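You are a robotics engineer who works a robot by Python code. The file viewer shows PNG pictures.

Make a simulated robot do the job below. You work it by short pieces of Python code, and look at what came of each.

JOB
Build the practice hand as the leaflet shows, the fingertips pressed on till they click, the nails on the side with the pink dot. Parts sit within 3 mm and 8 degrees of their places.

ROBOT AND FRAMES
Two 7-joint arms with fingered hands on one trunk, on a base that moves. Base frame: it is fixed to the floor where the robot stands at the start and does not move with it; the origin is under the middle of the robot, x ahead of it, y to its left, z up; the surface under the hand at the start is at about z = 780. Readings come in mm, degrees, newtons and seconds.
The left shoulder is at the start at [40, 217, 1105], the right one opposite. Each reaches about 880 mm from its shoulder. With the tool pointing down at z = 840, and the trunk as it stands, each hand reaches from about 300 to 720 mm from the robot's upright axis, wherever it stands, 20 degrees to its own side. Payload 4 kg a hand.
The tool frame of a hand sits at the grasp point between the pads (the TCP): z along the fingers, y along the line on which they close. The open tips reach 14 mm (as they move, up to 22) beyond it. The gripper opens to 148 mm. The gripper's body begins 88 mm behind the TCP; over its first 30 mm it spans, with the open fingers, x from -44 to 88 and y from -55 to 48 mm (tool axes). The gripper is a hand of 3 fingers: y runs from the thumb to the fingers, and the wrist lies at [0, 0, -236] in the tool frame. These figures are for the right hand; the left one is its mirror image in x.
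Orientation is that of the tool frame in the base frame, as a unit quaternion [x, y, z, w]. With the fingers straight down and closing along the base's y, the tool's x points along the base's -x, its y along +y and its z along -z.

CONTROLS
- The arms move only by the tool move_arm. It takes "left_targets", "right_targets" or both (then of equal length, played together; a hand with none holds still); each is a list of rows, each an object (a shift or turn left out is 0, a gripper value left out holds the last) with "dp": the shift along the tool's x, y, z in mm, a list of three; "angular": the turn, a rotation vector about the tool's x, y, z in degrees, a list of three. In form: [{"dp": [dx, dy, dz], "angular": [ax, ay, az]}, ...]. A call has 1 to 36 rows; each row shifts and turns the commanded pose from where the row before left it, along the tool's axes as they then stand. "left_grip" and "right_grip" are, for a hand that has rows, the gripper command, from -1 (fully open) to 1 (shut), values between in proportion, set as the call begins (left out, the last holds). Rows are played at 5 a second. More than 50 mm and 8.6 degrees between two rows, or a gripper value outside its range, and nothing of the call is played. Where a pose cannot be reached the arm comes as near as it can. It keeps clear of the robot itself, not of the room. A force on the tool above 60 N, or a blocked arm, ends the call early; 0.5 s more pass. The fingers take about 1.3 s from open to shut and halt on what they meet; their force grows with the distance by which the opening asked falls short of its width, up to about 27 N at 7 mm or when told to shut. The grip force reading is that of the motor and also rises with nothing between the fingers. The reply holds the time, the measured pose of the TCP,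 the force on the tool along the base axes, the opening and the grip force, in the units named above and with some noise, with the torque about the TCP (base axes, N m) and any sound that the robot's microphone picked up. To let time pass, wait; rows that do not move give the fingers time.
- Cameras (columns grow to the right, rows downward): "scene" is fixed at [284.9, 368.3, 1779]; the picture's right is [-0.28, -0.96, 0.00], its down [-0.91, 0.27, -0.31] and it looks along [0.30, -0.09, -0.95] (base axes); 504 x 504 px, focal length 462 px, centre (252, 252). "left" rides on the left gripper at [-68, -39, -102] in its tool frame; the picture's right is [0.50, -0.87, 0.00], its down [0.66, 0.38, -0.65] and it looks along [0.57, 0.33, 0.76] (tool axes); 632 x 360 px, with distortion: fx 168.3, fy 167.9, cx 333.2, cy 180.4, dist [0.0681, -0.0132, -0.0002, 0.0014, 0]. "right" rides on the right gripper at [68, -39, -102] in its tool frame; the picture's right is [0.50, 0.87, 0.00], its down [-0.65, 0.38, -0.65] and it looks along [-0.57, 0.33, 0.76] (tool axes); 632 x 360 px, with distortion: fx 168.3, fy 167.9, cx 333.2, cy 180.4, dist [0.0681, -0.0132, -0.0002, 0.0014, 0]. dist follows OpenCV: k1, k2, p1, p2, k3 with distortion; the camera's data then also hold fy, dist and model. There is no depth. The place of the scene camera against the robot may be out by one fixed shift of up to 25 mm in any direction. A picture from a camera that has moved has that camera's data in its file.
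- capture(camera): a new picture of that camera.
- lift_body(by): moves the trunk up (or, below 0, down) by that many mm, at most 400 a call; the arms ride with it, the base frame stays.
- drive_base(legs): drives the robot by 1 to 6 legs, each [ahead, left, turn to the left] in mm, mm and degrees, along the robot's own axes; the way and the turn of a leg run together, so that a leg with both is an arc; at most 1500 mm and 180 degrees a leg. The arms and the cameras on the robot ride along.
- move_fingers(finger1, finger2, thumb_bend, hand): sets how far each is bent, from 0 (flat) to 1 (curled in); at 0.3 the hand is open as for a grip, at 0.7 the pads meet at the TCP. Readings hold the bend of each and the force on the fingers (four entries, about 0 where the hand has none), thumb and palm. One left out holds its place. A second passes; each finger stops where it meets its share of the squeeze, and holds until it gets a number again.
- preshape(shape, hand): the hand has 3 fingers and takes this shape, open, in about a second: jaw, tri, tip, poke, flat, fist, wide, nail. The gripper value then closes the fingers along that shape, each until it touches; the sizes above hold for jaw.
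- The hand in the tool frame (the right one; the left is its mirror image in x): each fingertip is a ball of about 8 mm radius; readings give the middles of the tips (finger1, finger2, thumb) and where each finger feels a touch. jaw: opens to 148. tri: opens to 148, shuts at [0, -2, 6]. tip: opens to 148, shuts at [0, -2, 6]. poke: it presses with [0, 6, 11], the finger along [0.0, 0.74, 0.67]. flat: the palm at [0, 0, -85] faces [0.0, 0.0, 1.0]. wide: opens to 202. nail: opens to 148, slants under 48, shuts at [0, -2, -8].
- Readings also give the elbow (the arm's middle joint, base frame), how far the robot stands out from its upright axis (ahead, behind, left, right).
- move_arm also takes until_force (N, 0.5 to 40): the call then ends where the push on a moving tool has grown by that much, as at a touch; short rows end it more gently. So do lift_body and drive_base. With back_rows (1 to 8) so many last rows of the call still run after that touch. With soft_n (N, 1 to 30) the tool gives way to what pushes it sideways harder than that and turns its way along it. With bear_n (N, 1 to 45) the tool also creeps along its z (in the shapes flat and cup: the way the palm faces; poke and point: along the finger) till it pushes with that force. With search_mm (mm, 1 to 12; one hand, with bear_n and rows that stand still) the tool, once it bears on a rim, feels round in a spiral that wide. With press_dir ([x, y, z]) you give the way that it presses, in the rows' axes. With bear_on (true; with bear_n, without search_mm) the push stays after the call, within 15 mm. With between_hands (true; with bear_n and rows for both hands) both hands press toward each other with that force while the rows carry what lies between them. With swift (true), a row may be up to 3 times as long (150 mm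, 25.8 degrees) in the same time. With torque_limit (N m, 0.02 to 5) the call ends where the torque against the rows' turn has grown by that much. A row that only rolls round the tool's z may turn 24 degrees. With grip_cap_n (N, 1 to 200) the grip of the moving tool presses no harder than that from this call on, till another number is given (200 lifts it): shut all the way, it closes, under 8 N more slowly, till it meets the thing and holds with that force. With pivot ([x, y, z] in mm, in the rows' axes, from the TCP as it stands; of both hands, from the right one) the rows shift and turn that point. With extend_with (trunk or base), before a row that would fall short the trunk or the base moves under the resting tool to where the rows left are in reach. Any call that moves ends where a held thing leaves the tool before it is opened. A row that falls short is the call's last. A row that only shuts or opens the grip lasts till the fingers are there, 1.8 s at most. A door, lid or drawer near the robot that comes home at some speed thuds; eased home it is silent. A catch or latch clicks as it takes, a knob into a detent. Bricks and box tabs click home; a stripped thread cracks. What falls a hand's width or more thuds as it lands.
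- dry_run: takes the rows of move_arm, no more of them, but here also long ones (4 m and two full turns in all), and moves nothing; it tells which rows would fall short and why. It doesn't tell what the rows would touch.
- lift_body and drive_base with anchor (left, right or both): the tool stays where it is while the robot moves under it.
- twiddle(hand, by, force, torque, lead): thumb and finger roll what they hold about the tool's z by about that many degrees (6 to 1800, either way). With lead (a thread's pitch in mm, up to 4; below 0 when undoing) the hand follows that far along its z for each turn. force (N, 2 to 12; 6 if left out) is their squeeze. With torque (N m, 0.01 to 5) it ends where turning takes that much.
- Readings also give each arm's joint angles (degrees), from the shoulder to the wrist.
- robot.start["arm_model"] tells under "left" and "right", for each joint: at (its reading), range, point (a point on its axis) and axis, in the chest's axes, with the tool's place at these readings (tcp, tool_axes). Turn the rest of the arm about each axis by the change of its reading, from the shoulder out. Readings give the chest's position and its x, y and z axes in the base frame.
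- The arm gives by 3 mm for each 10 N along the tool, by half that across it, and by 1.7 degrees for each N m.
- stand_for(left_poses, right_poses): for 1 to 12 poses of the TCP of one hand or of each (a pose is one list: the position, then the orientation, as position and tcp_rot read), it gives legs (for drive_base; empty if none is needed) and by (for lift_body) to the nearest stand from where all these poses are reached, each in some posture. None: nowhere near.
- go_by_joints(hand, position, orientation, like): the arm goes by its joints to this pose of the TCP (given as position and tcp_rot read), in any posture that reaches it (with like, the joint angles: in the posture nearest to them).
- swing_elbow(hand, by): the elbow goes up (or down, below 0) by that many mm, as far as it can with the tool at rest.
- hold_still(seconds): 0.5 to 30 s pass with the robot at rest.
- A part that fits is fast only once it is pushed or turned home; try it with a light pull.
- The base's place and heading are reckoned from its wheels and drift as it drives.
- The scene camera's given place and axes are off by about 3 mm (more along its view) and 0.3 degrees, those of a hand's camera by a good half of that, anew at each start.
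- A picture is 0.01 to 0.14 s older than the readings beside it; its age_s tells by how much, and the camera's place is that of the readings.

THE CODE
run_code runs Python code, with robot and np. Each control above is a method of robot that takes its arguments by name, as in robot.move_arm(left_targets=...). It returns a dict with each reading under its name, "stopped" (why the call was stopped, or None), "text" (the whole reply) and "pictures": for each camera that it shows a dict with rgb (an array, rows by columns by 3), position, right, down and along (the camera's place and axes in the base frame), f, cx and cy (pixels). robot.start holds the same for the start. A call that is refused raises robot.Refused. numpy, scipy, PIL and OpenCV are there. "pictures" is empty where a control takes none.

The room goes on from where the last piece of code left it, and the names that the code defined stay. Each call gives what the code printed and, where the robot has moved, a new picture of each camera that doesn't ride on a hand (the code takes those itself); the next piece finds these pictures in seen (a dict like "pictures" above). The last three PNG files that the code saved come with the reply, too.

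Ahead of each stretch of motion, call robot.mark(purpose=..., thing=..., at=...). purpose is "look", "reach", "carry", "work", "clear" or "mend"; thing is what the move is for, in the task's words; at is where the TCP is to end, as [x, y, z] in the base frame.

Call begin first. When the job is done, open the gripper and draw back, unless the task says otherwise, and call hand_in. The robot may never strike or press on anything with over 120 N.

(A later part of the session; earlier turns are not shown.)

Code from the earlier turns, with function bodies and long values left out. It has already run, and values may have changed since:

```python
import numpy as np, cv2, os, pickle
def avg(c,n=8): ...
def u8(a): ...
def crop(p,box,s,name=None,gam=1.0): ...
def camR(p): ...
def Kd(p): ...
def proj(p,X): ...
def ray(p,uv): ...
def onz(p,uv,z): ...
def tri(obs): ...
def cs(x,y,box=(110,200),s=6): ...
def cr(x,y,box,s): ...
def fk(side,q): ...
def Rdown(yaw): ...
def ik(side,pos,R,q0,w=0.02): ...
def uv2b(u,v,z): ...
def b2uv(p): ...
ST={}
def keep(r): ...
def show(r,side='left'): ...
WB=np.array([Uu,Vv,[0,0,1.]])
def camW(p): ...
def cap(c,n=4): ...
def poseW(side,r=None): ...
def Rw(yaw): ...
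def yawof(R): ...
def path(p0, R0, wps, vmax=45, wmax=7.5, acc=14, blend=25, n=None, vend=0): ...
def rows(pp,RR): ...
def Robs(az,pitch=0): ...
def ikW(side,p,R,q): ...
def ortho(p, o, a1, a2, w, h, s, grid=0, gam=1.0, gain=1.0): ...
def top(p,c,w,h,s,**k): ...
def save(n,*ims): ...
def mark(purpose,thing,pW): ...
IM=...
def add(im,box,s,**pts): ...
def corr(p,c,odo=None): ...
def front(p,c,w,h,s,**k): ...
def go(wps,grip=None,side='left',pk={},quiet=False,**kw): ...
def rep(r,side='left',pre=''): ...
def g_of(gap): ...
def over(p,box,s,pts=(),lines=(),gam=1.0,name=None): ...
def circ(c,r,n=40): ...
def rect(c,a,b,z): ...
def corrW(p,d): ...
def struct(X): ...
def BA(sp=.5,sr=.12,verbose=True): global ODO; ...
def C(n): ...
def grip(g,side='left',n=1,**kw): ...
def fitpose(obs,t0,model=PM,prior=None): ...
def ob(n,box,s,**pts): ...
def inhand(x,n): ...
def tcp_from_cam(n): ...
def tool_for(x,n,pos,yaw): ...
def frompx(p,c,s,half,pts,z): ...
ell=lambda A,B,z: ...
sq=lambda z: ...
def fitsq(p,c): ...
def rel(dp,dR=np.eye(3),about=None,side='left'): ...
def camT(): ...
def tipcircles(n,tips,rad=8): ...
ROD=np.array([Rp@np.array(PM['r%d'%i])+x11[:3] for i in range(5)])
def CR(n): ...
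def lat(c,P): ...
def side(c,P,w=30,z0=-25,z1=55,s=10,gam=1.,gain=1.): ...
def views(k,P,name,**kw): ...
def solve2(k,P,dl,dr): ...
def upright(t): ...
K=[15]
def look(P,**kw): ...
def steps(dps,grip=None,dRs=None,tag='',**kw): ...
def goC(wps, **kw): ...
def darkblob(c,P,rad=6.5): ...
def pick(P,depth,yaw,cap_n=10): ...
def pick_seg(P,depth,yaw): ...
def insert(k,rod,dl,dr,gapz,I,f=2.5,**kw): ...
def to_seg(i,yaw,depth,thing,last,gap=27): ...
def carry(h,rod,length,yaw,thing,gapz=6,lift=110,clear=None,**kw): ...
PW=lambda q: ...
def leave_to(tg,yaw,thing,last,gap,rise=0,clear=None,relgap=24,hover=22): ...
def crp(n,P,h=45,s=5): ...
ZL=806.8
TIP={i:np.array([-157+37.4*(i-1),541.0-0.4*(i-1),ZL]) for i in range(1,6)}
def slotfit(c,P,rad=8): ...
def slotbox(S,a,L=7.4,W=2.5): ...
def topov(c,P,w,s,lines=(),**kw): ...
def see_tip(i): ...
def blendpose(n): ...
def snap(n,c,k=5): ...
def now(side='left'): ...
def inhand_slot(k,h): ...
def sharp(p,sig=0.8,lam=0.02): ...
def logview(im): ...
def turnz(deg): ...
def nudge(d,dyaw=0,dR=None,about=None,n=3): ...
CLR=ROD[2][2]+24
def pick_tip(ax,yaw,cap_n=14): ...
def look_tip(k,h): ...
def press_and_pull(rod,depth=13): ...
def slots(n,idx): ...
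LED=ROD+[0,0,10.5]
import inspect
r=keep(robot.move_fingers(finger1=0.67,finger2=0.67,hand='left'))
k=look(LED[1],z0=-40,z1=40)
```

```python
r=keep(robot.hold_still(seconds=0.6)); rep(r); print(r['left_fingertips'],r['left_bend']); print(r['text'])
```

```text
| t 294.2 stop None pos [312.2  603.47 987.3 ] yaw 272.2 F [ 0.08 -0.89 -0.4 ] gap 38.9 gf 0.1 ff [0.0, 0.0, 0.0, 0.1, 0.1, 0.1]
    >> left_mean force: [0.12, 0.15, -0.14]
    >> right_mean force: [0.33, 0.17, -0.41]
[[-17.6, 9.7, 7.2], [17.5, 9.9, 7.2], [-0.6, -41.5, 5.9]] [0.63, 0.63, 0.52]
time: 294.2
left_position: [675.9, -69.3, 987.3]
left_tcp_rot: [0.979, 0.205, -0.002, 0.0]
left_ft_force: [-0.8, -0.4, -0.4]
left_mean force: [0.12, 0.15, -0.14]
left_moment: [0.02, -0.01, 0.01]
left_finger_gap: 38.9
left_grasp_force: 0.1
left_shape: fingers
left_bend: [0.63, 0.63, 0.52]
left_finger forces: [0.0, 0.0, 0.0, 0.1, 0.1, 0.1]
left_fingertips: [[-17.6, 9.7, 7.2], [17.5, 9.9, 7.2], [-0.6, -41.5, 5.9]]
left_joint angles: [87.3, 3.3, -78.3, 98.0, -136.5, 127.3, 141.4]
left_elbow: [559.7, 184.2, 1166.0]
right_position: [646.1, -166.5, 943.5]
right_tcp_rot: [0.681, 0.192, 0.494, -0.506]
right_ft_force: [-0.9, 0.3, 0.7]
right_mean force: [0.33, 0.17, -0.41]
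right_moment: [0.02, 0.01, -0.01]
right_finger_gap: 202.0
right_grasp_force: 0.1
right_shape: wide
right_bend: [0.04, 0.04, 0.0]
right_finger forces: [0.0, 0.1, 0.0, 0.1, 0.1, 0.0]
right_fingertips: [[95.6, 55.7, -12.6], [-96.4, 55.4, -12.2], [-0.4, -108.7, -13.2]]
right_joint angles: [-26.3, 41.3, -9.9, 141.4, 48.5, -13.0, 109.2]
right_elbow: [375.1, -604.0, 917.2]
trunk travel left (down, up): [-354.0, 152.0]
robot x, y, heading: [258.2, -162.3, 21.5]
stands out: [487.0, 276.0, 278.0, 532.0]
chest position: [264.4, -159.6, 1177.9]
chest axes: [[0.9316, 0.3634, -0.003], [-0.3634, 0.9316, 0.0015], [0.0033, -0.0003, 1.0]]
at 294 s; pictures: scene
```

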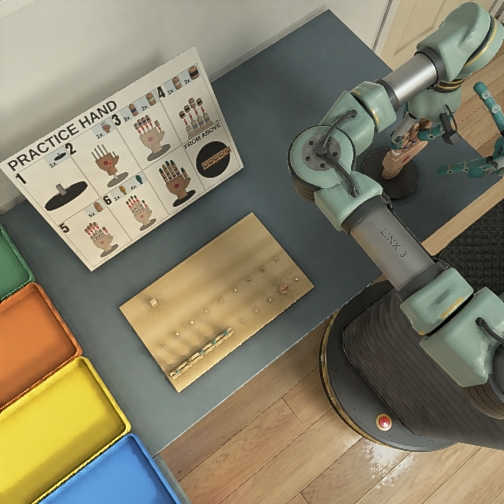

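```python
r=keep(robot.hold_still(seconds=0.6)); rep(r); print(r['left_fingertips'],r['left_bend'],r.get('left_touch'))
k=look(LED[1],z0=-40,z1=40); slots('L%d'%k,[0,1])
```

```text
| t 294.8 stop None pos [312.51 603.45 987.6 ] yaw 272.2 F [ 0.84 -0.87  0.1 ] gap 35.9 gf 2.8 ff [3.0, 2.8, 0.0, 0.1, 0.1, 0.0]
    >> left_mean force: [0.28, -0.25, 0.2]
    >> left_touch: [[-9.0, 6.3, 6.5], [6.8, 6.0, 7.0], -]
    >> right_mean force: [0.14, 0.14, -0.1]
[[-14.5, 7.6, 6.9], [13.8, 7.2, 7.3], [-0.6, -41.5, 5.9]] [0.65, 0.65, 0.52] [[-9.0, 6.3, 6.5], [6.8, 6.0, 7.0], None]
latL [ 0.85 -0.53  0.  ] latR [0.71 0.7  0.  ]
L87 [(0, array([294.82, 599.19]), 3.4), (1, array([317.88, 598.86]), 2.4)] row -0.8283194622922496
at 295 s; pictures: scene, v87.png
```

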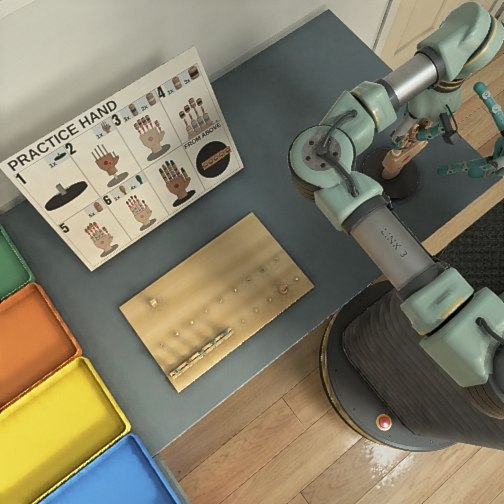

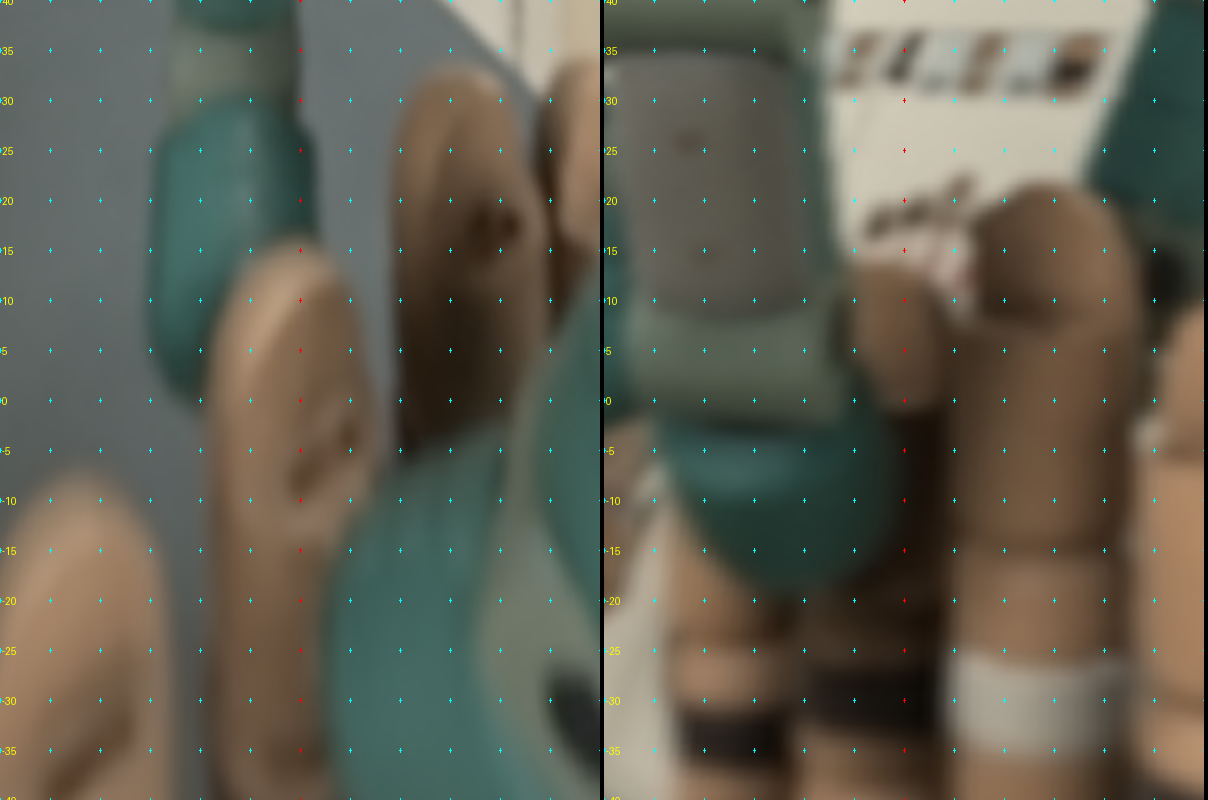

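```python
mark('mend','ring fingertip',now()[0])
r=keep(robot.move_arm(left_targets=[{'angular':[0,0,2.0]}]*3+[{'dp':[0,0,0]}],pivot=[-1,6.1,0],torque_limit=0.2)); rep(r); print(r['left_fingertips'],r['left_bend'],r['left_moment'])
k=look(LED[1],z0=-40,z1=40); slots('L%d'%k,[0,1])
c=sharp(snap('L%d'%k,'left',12)); slots('L%d'%k,[0,1]); save('s%d.png'%k,top(c,LED[0],12,12,20,grid=2),top(c,LED[1],12,12,20,grid=2))
```

```text
| t 295.8 stop None pos [309.93 603.72 988.7 ] yaw 266.0 F [-0.3   0.33  0.4 ] gap 37.0 gf 5.2 ff [5.2, 5.2, 0.0, 0.0, 0.0, 0.0]
    >> left_touch: [[-8.9, 7.6, 7.7], [8.1, 6.9, 7.3], -]
[[-14.0, 9.1, 8.3], [13.8, 7.2, 7.3], [-0.6, -41.5, 5.9]] [0.65, 0.65, 0.52] [0.0, 0.0, 0.02]
latL [ 0.78 -0.63  0.  ] latR [0.71 0.7  0.  ]
L88 [(0, array([293.55, 599.21]), 2.5), (1, array([323.2 , 598.39]), -12.3)] row -1.5892332761674666
L88 [(0, array([293.55, 599.22]), 2.4), (1, array([323.19, 598.35]), -11.7)] row -1.676659123607822
at 296 s; pictures: scene, v88.png, s88.png
```

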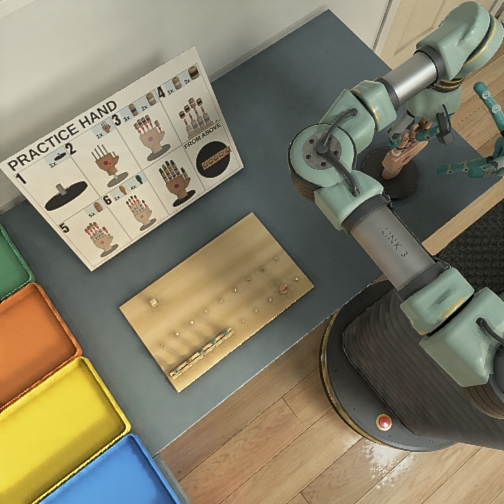

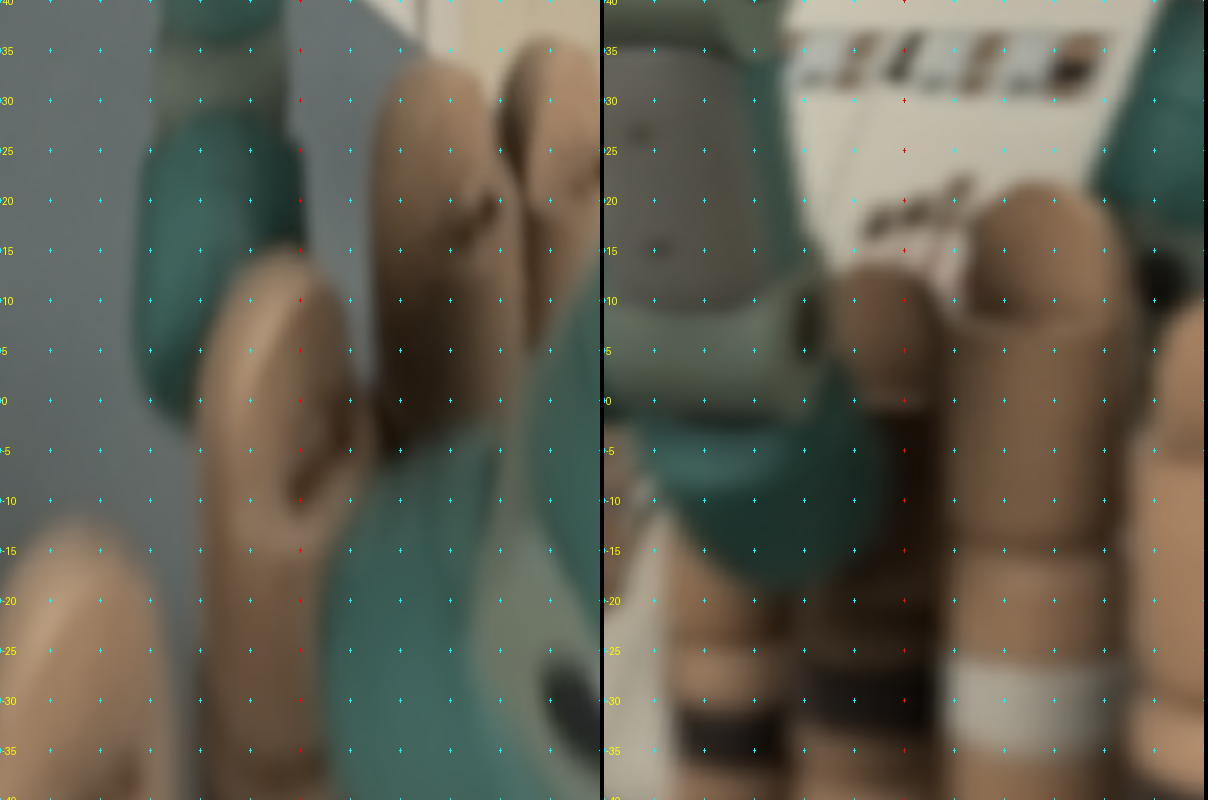

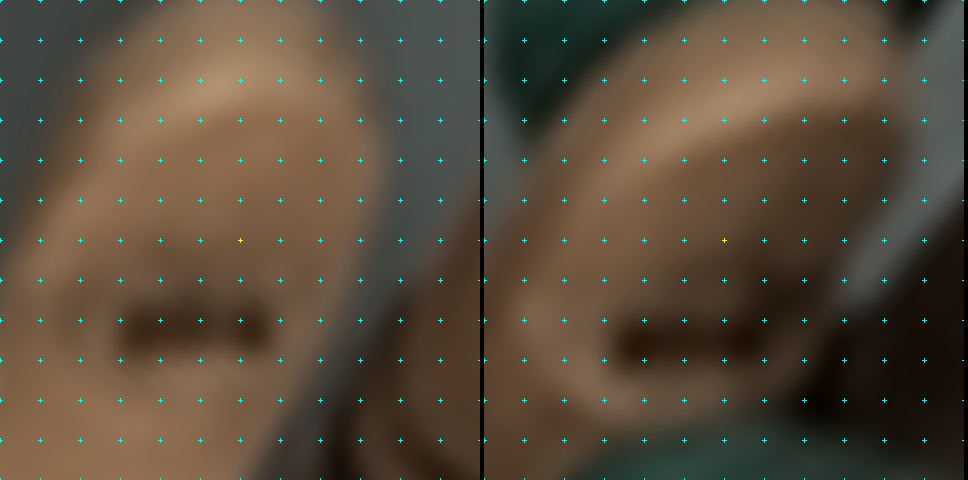

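```python
c=sharp(C('L88')); 
ims=[logview(top(c,LED[2]+[-1,-2,0],10,10,20)),logview(top(sharp(C('L85')),LED[2]+[0,-2,0],10,10,20))]
print([n for n in IM if n.startswith('L')][-16:])
for n in ['L80','L81','L82','L83','L84']:
    if n in IM:
        p,R=tcp_from_cam(n); print(n,p,yawof(R))
        try: slots(n,range(4))
        except Exception as e: print(e)
save('m88.png',*ims)
```

```text
['L73', 'L74', 'L75', 'L76', 'L77', 'L78', 'L79', 'L80', 'L81', 'L82', 'L83', 'L84', 'L85', 'L86', 'L87', 'L88']
L80 [ 361.67  602.62 1032.6 ] 222.3105114834607
L80 [(0, array([297.08, 600.27]), 7.6), (1, array([319.27, 599.99]), 8.6), (2, array([342.08, 599.69]), 17.1), (3, array([362.99, 599.06]), 0.4)] row -1.0568469254296284
L81 [294.29 605.79 998.98] 273.94196578848675
L81 [(0, array([300.09, 600.43]), 13.5), (1, array([318.14, 602.41]), -17.1), (2, array([341.64, 598.25]), 5.9), (3, array([362.52, 601.18]), 31.7)] row 0.6891864904402125
L82 [296.65 602.18 977.77] 273.8867071704458
L82 [(0, array([297.03, 598.34]), 8.8), (1, array([320.23, 599.48]), 11.3), (2, array([344.27, 597.71]), -77.6), (3, array([363.72, 605.46]), 50.1)] row 6.09434939531659
L83 [296.32 602.5  978.4 ] 264.89552258011184
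L83 [(0, array([297.59, 599.47]), -0.3), (1, array([318.38, 599.19]), -9.6), (2, array([343.54, 598.34]), 10.3), (3, array([363.59, 607.8 ]), 33.7)] row 7.196545922464421
L84 [311.22 603.29 988.  ] 272.20468021937717
L84 [(0, array([296.15, 599.89]), 3.0), (1, array([318.74, 599.31]), 4.5), (2, array([340.4 , 599.18]), -4.9), (3, array([362.95, 598.49]), -4.1)] row -1.2048073110506499
at 296 s; pictures: m88.png
```

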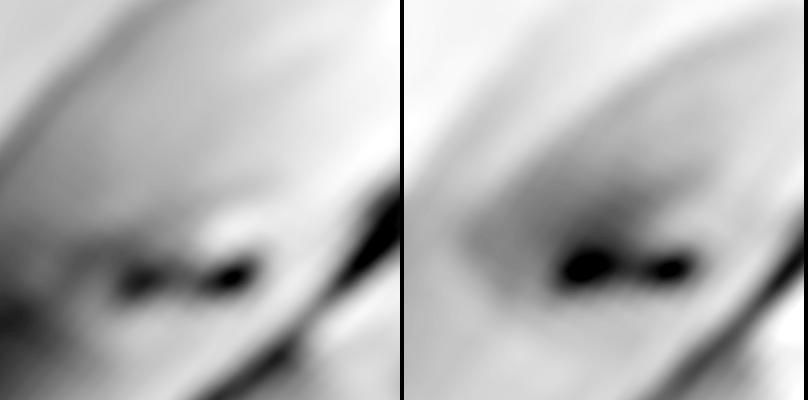

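```python
print(TIP,ZL,CLR)
a,R=now()
mark('clear','ring fingertip',a+[0,0,45])
r=grip(g_of(64),grip_cap_n=14); print(r['left_shape'],r['left_bend'])
```

```text
{1: array([-157. ,  541. ,  806.8]), 2: array([-119.6,  540.6,  806.8]), 3: array([-82.2, 540.2, 806.8]), 4: array([-44.8, 539.8, 806.8]), 5: array([ -7.4, 539.4, 806.8])} 806.8 1007.6068004390671
grip | t 297.6 stop None pos [309.54 603.55 988.4 ] yaw 266.0 F [-0.08  0.35 -0.5 ] gap 64.6 gf 0.1 ff [0.1, 0.0, 0.1, 0.0, 0.0, 0.1]
    >> left_mean force: [0.19, -0.05, 0.25]
    >> right_mean force: [-0.2, 0.03, -0.16]
   tips [[-33.3, 19.9, 6.2], [35.3, 20.3, 6.2], [0.1, -39.2, 6.4]]
tri [0.53, 0.53, 0.52]
at 298 s; pictures: scene
```

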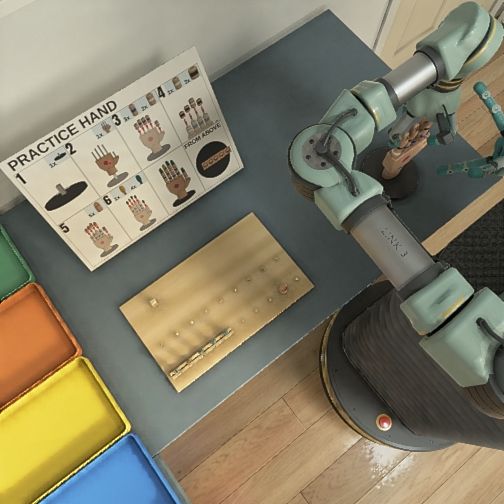

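```python
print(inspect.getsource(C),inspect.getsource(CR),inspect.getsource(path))
c=snap('S1','scene'); 
try:
    print(proj(c,np.array(list(TIP.values()))))
    save('sc1.png',over(c,(150,240,330,400),5,pts=list(TIP.values())))
except Exception as e: print(e)
```

```text
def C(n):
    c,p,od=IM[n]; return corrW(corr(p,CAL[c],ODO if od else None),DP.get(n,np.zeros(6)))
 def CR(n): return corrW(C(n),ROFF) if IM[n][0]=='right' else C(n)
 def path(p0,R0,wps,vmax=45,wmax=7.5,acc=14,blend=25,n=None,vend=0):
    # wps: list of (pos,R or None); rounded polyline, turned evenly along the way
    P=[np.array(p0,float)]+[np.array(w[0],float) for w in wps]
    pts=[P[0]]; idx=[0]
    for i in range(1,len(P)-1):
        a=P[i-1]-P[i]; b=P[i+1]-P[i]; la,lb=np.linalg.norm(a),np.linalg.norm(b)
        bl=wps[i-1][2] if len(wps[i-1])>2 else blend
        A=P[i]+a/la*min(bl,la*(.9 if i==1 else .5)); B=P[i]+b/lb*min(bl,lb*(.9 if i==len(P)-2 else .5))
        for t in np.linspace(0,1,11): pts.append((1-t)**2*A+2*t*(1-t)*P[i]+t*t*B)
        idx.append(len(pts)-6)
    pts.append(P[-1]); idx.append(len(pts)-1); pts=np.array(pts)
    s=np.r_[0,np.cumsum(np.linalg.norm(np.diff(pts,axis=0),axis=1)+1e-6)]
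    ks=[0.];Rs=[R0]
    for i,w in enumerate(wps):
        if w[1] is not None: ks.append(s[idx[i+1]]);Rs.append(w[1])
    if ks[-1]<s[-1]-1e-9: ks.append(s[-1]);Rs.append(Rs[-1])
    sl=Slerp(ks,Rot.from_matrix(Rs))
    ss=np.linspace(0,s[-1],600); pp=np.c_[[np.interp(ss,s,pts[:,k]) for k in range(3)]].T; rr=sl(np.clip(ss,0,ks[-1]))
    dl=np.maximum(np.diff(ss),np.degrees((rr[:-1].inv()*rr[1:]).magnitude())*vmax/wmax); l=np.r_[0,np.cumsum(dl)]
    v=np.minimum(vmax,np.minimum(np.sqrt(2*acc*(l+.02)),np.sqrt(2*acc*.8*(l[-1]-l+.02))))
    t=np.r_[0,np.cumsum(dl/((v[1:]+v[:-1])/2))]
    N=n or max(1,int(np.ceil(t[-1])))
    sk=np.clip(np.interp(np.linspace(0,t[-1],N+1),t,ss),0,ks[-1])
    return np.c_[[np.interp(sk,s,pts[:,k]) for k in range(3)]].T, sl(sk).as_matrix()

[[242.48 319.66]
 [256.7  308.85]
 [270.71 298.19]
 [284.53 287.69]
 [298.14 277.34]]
at 298 s; pictures: sc1.png
```

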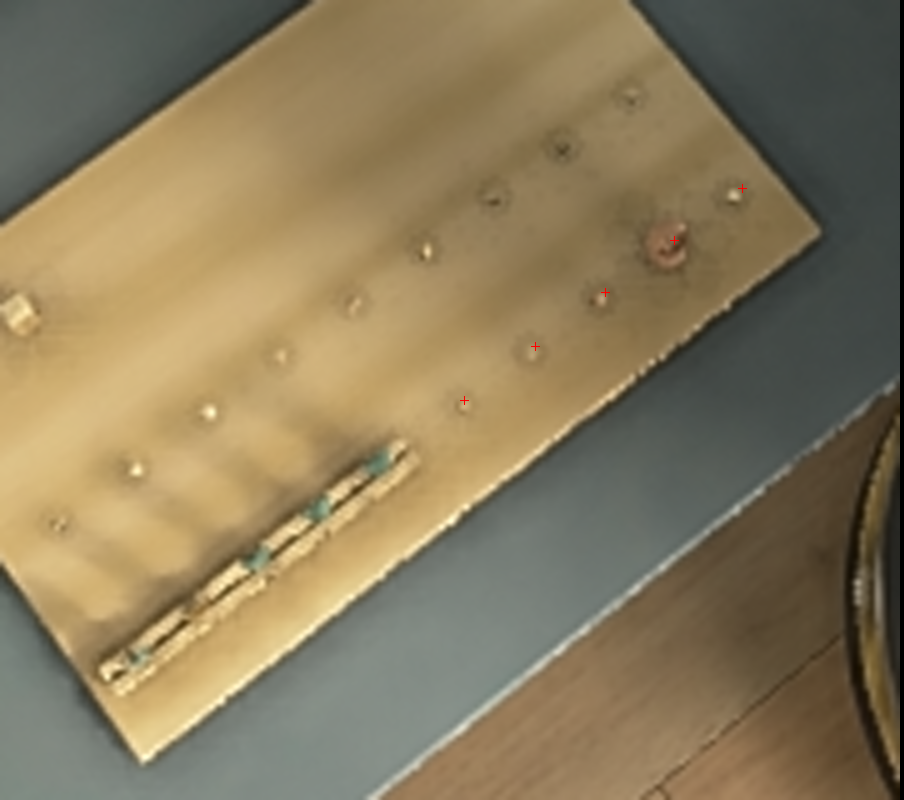

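```python
r=leave_to(TIP[4],210,'thumb fingertip','ring fingertip',64,clear=CLR-2,relgap=None)
ax,a=see_tip(4)
```

```text
camtcp [-42.63 539.67 827.63] err [ 2.17 -0.13 -1.17] tilt [0.2  0.46] | t 302.1 stop None pos [-43.19 539.47 826.8 ] yaw 210.1 F [-0.63  0.03 -0.2 ] gap 64.2 gf 0.1 ff [0.1, 0.0, 0.0, 0.0, 0.0, 0.0]
slot [-45.8 537.7 806.8] yaw 1.418707430067387 size [7.1  2.32] axis [-45.9  541.69 806.8 ] [-1.1   1.89  0.  ]
at 302 s; pictures: scene, v89.png
```

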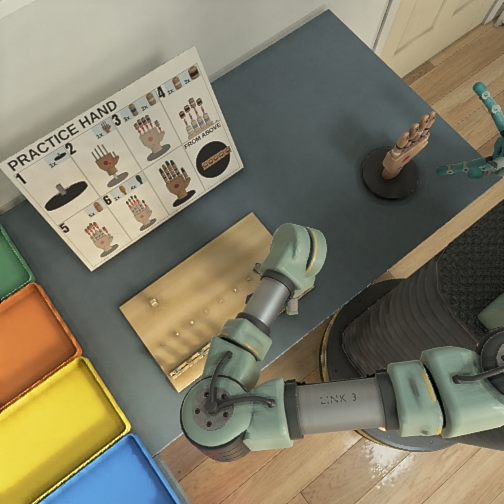

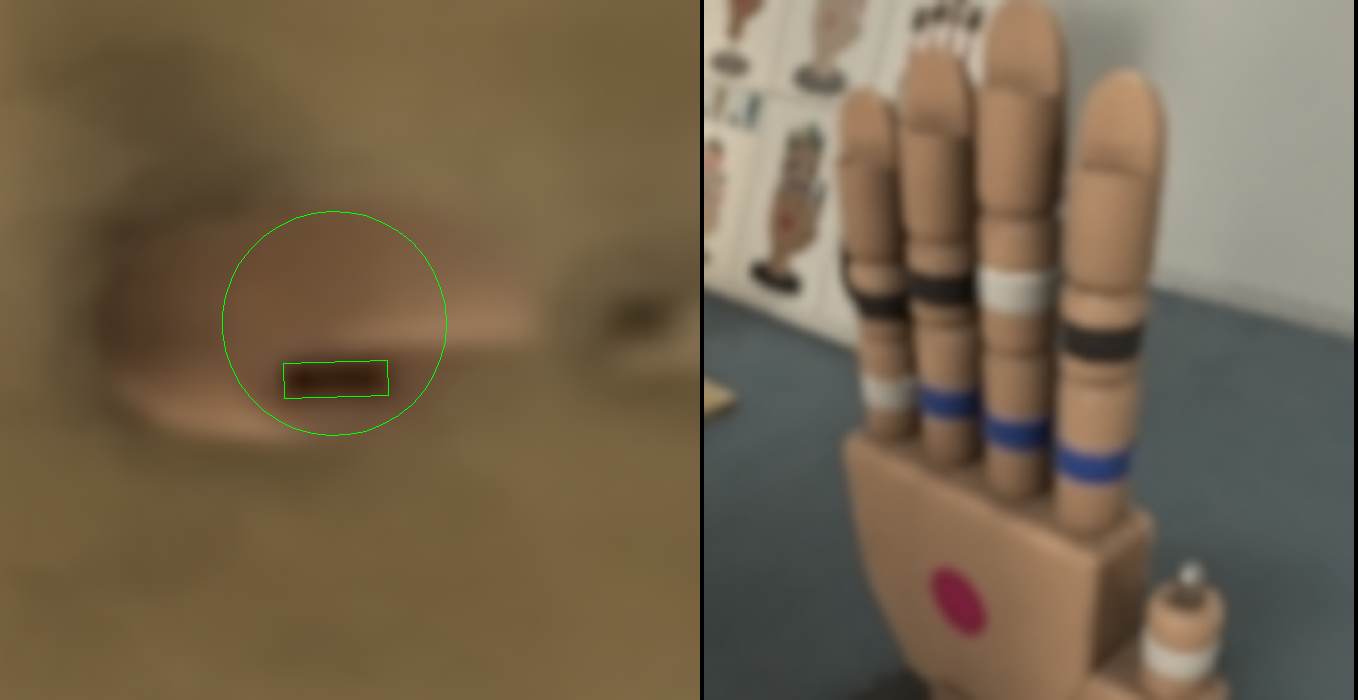

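```python
ax=np.array([ax[0],ax[1],ZL-.5]); mark('reach','thumb fingertip',ax+[0,0,1.5])
r=goC([(ax+[0,0,1.5],Rw(214))],grip=g_of(32),pk=dict(vmax=8,acc=4))
r=grip(1,grip_cap_n=14)
if min(r['left_finger forces'][i] for i in(0,1,4))<2: r=keep(robot.hold_still(seconds=.5)); rep(r)
K[0]+=1; k=K[0]; c=snap('L%d'%k,'left',14); p,R=tcp_from_cam('L%d'%k)
h=R.T@(ax-p); print('axis in tool (expected)',h, r.get('left_touch'))
save('g%d.png'%k,logview(top(sharp(c),ax,14,14,20)),topov(sharp(c),ax,14,20,[circ(ax,8)],gam=.7))
print(slotfit(sharp(c),ax+[0,-4,.5]))
```

```text
camtcp [-45.56 541.2  807.59] err [ 0.34 -0.49 -0.21] tilt [-0.07 -0.17] | t 303.5 stop None pos [-44.55 541.19 807.6 ] yaw 214.1 F [-0.04 -0.09  0.4 ] gap 33.5 gf 0.0 ff [0.1, 0.0, 0.0, 0.0, 0.0, 0.1]
grip | t 305.1 stop None pos [-46.67 540.19 806.9 ] yaw 214.1 F [-0.22 -1.1  -0.2 ] gap 15.3 gf 14.1 ff [11.9, 12.0, 0.0, 0.1, 11.3, 0.0]
    >> left_mean force: [-0.12, 0.11, 0.25]
    >> left_touch: [[-5.5, 4.7, 4.4], [9.5, 5.8, 5.4], [-0.5, -8.3, 5.3]]
    >> right_mean force: [0.12, -0.05, 0.07]
   tips [[-11.0, 5.6, 5.4], [13.7, 6.8, 5.2], [1.0, -12.8, 5.4]]
axis in tool (expected) [ 1.37 -0.33  0.49] [[-5.5, 4.7, 4.4], [9.5, 5.8, 5.4], [-0.5, -8.3, 5.3]]
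(array([-43.73, 537.29, 806.8 ]), np.float64(3.057815440927697), array([6.85, 2.22]))
at 305 s; pictures: scene, g90.png
```

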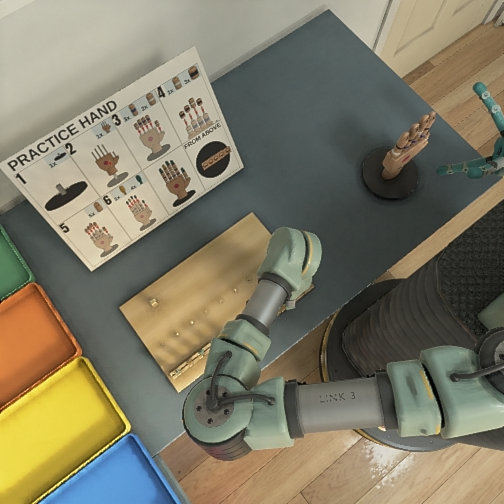

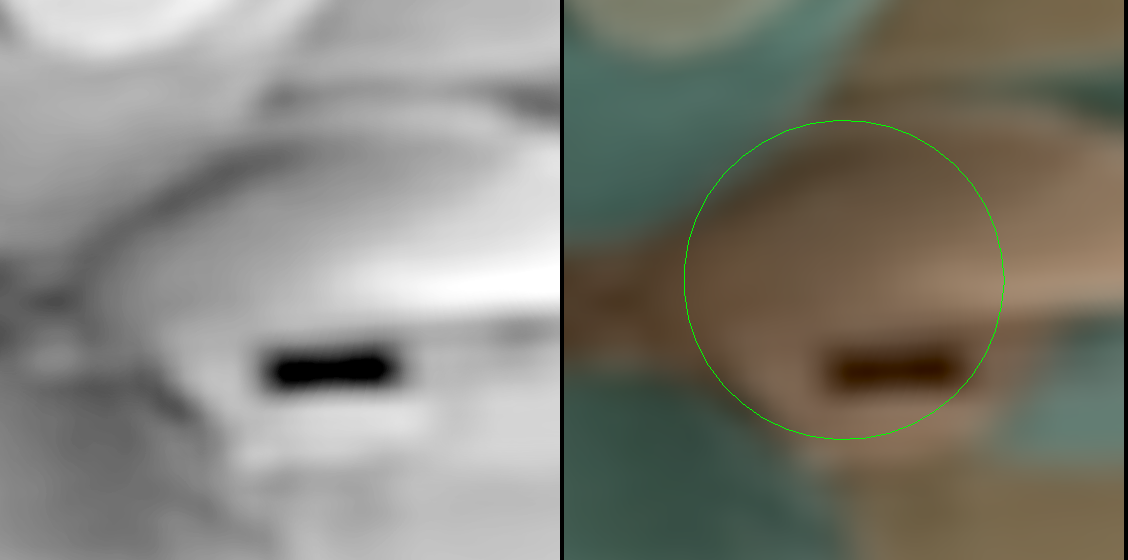

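```python
c=sharp(C('L90')); p,R=tcp_from_cam('L90'); S,a,sz=slotfit(c,ax+[0,-4,.5])
cam=np.array(c['position']); d=(S-cam)/abs((S-cam)[2])
for dz in (0,1,2,3):
    Sx=S-d*dz; A=Sx+4*np.array([-np.sin(np.radians(a)),np.cos(np.radians(a)),0]); print(dz,R.T@(A-p))
T=np.array(ST['left_fingertips'])[:,:2]; Am=2*(T[1:]-T[0]); print('finger centre',np.linalg.solve(Am,(T[1:]**2).sum(1)-(T[0]**2).sum()))
snap('R90','right',10); q=CR('R90')
save('t90.png',side(q,np.array([389.9,602.5,909.9]),z0=-30,z1=20,w=20),side(q,np.array([363,603,985.2]),z0=-30,z1=20,w=20),side(q,np.array([296.5,603.3,976.3]),z0=-30,z1=20,w=20))
print(lat(q,ROD[4]))
```

```text
0 [ 2.76  1.11 -0.01]
1 [ 2.07  0.66 -1.01]
2 [ 1.38  0.21 -2.01]
3 [ 0.69 -0.24 -3.01]
finger centre [1.62 0.72]
[0.9  0.43 0.  ]
at 305 s; pictures: t90.png
```

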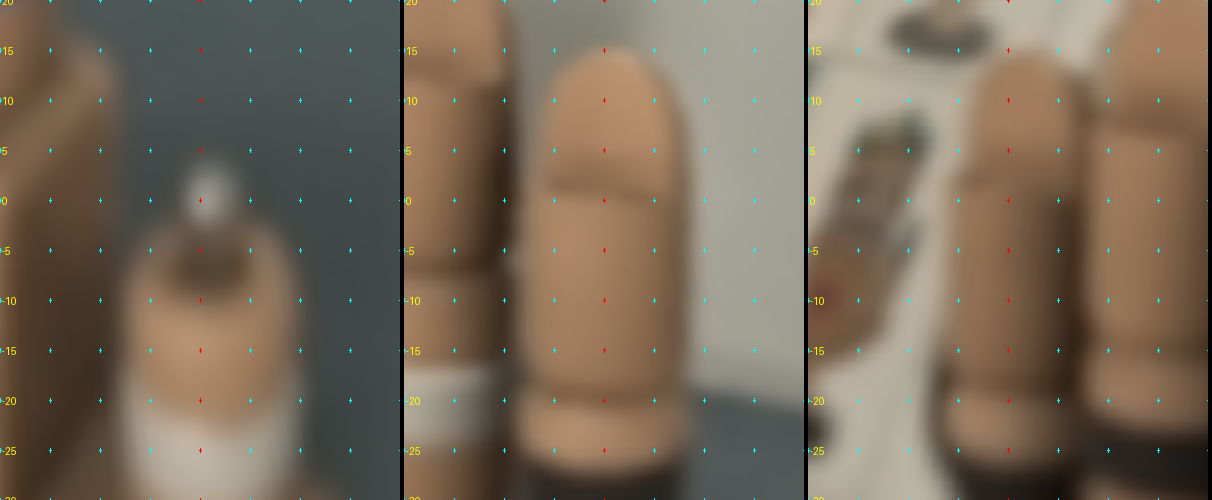

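```python
lst=[]
for n in IM:
    if n.startswith('L') and n[1:].isdigit() and 'R'+n[1:] in IM:
        p,R=tcp_from_cam(n)
        if p[0]>280 and p[2]<945: lst.append(n); print(n,p,round(yawof(R),1))
```

```text
L28 [389.73 609.2  939.94] 214.8
L29 [388.94 605.78 940.55] 215.3
L30 [389.6  605.86 936.88] 215.3
L31 [390.12 603.97 926.75] 215.3
at 305 s; pictures: none, as the robot has not moved
```

```python
p,R=tcp_from_cam('L31'); q=CR('R31')
save('t31.png',side(q,p,w=100,z0=-20,z1=150,s=6))
save('t31b.png',crop(q,(200,0,520,220),4))
print(lat(q,p))
```

```text
[0.9  0.43 0.  ]
at 305 s; pictures: t31.png, t31b.png
```

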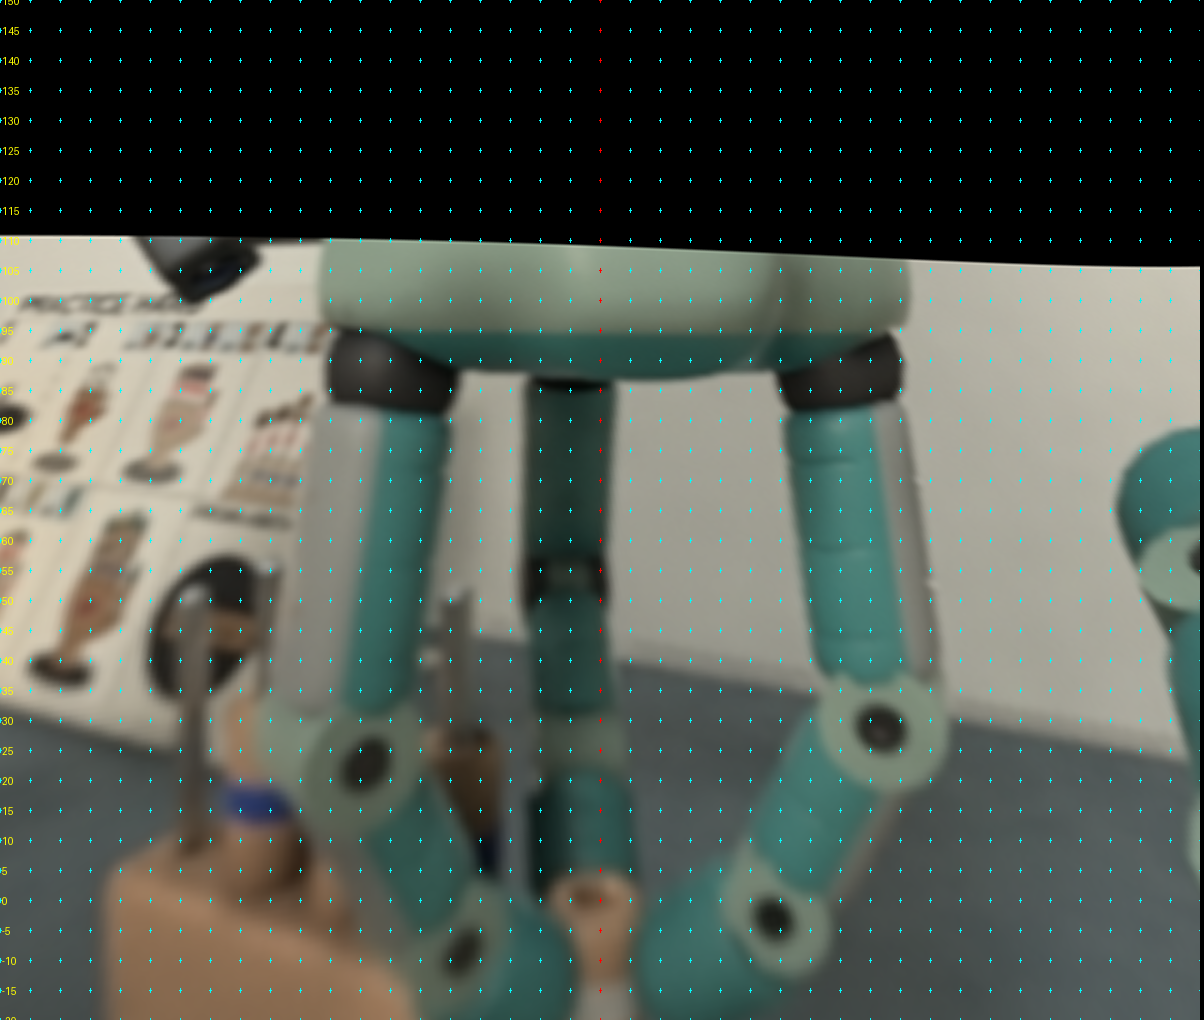

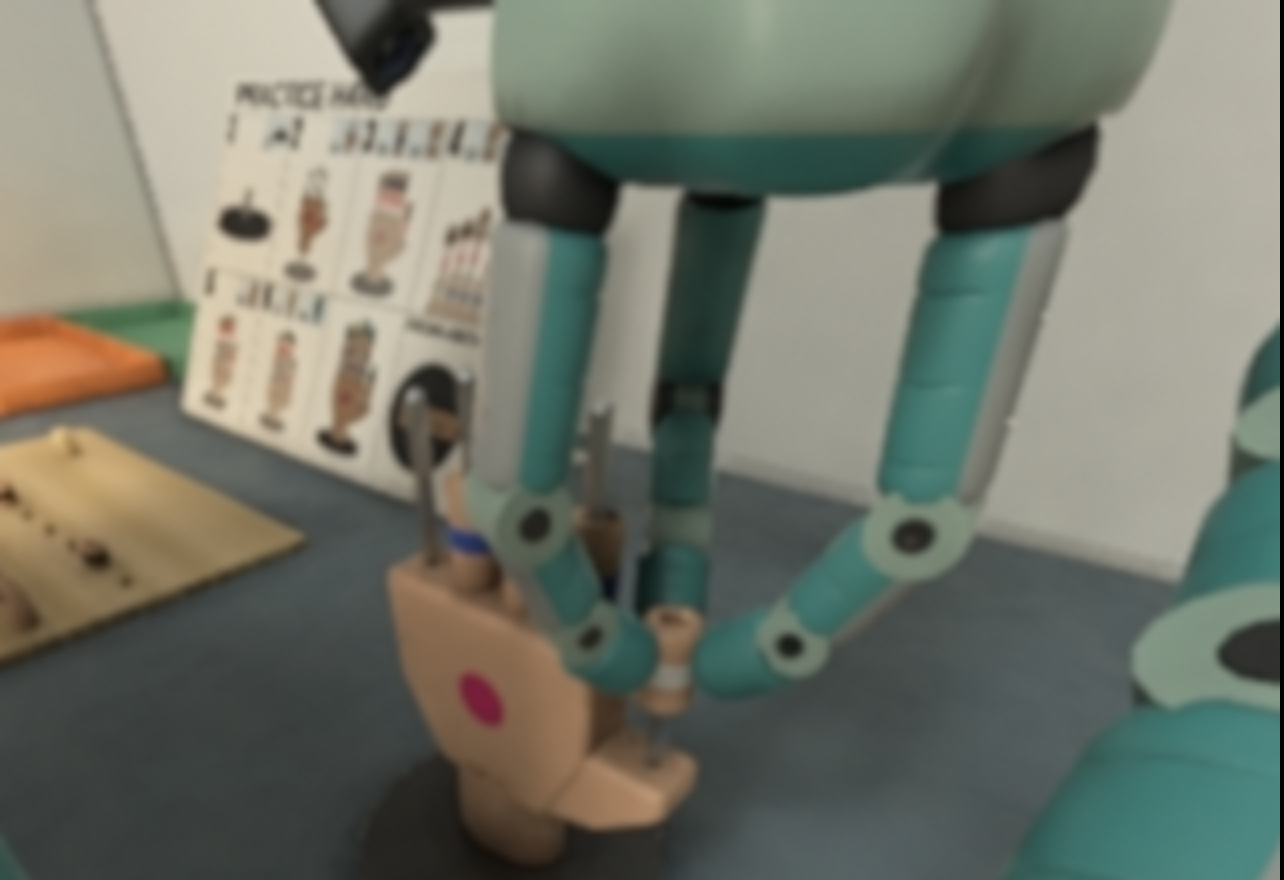

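```python
h=np.array([1.6,0.5,-1.6]); ROD[4][:2]=[390.2,603.5]; LED[4][:2]=ROD[4][:2]
k=carry(h,ROD[4],19,210,'thumb fingertip',gapz=7,clear=CLR-4,z0=-30,z1=50)
save('a%d.png'%k,crop(C('L%d'%k),(250,90,420,260),4),crop(C('R%d'%k),(250,0,450,200),3.4))
```

```text
camtcp [390.03 603.98 935.66] err [1.46 0.85 1.38] tilt [0.05 0.12] | t 310.6 stop None pos [389.87 604.47 935.2 ] yaw 210.2 F [-0.3   0.33  0.4 ] gap 15.3 gf 13.7 ff [11.3, 13.0, 0.0, 0.0, 11.0, 0.0]
    >> left_touch: [[-5.5, 4.8, 5.2], [9.4, 4.5, 5.4], [-0.2, -8.1, 5.3]]
latL [-0.01 -1.    0.  ] latR [0.9  0.44 0.  ]
at 311 s; pictures: scene, v91.png, a91.png
```

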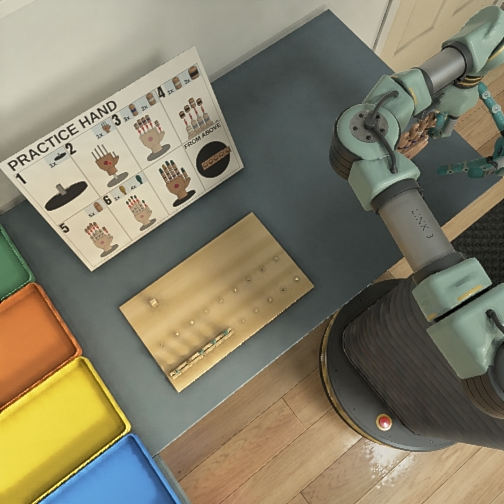

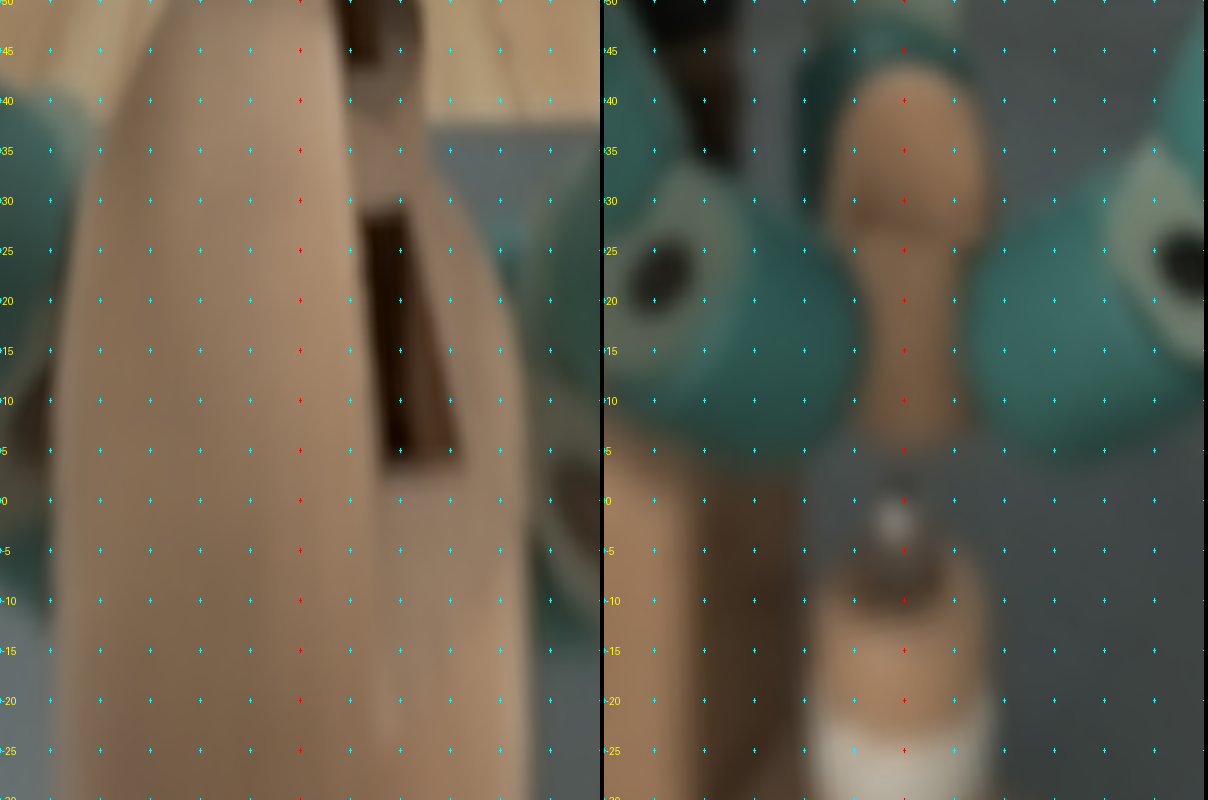

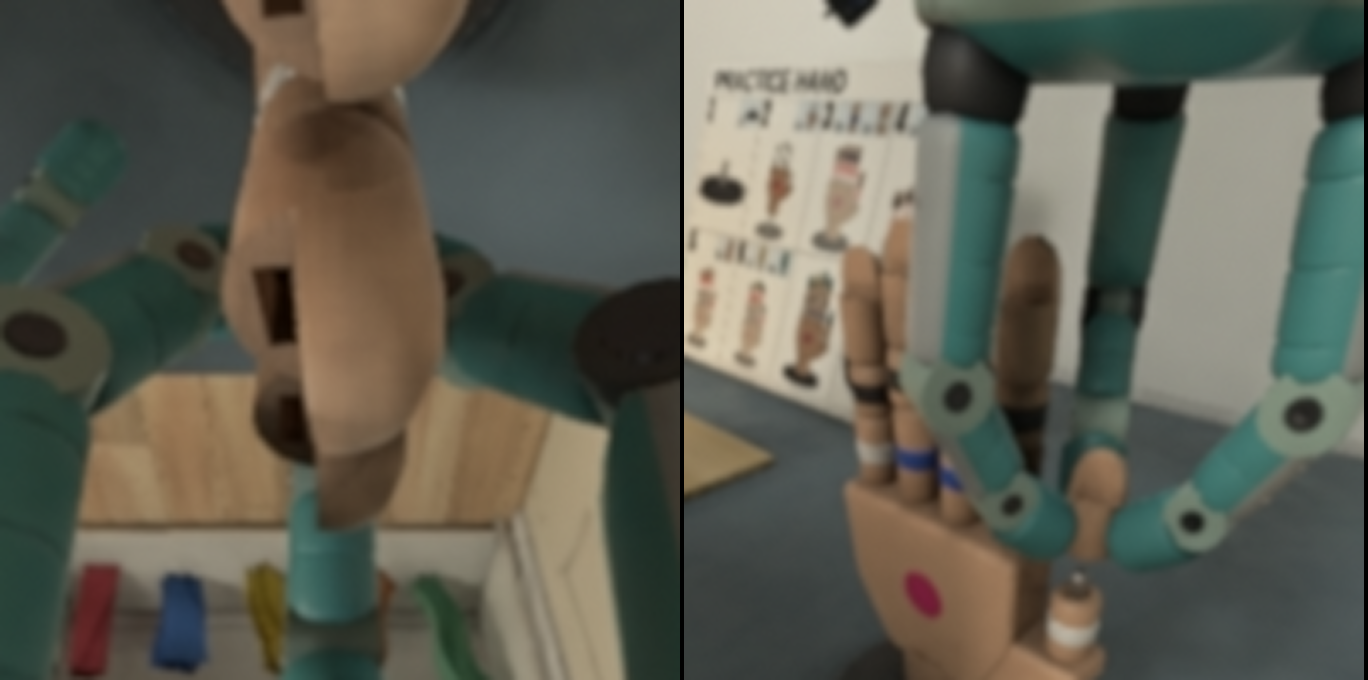

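```python
c=C('L91'); p,R=tcp_from_cam('L91'); print('cam',c['position'],'held axis',p+R@h)
ims=[top(c,LED[i]*[1,0,1]+[0,603,0],10,10,20,grid=2) for i in (1,2,3)]
save('s91.png',*ims)
for i in (1,2,3): print(i,slotfit(c,LED[i]*[1,0,1]+[0,599.5,0]))
save('s91b.png',crop(c,(230,20,440,260),5,gam=.8))
```

```text
cam [ 308.96  604.33 1037.18] held axis [391.66 604.35 937.26]
1 (array([318.4 , 600.72, 985.22]), np.float64(5.039574975157301), array([7.43, 2.7 ]))
2 (array([340.65, 600.07, 994.11]), np.float64(3.418153962578968), array([7.33, 2.47]))
3 (array([364.36, 600.  , 985.2 ]), np.float64(2.880610798923185), array([8.56, 2.82]))
at 311 s; pictures: s91.png, s91b.png
```

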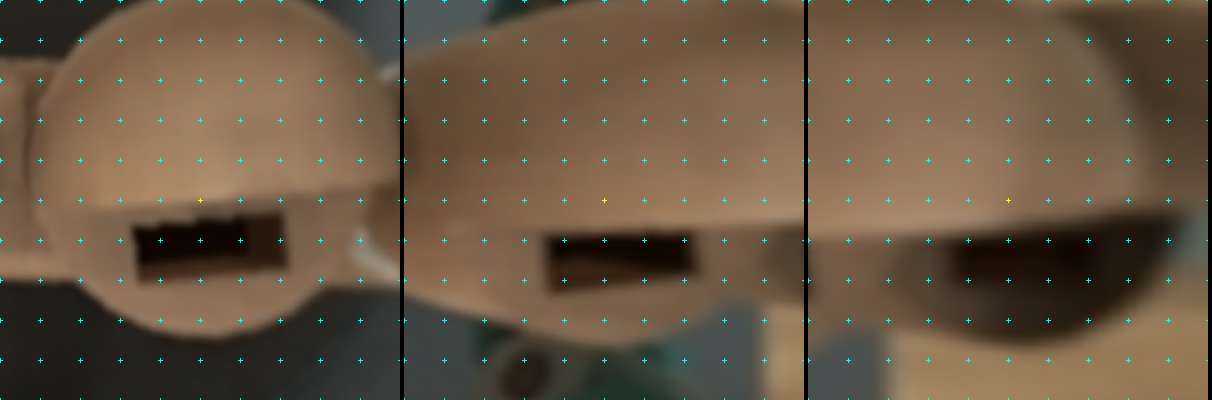

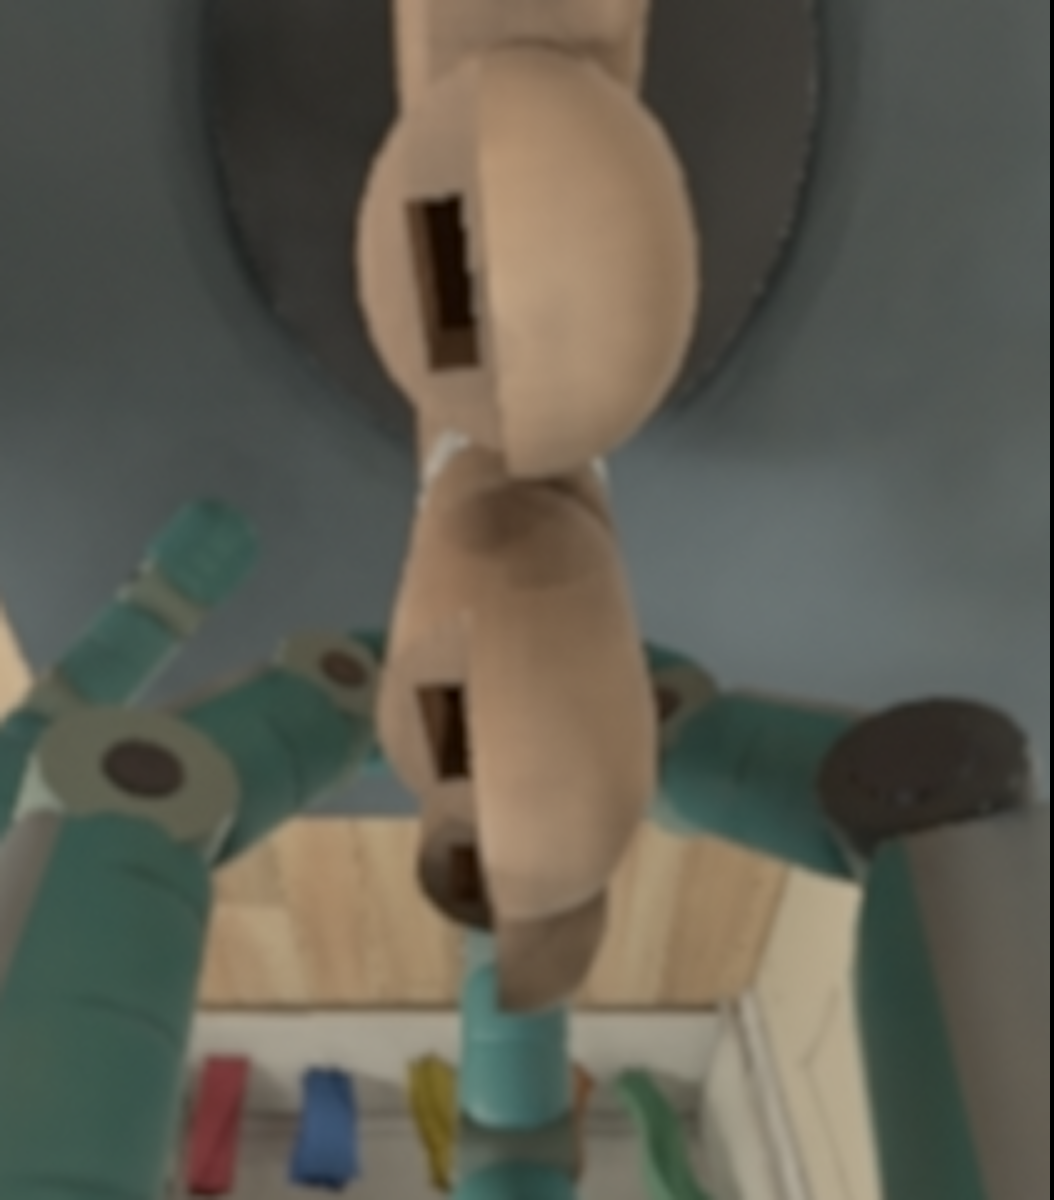

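```python
c=snap('L91','left',10)
save('s91c.png',top(c,[300,604,912],60,25,10,grid=5,gam=.8))
save('s91d.png',top(c,[297,603,976.3],12,12,20,grid=2),crop(c,(230,0,440,100),4,gam=.8))
print(proj(c,[[296.5,600,976.3]]))
```

```text
[[312.04 -58.38]]
at 311 s; pictures: s91c.png, s91d.png
```

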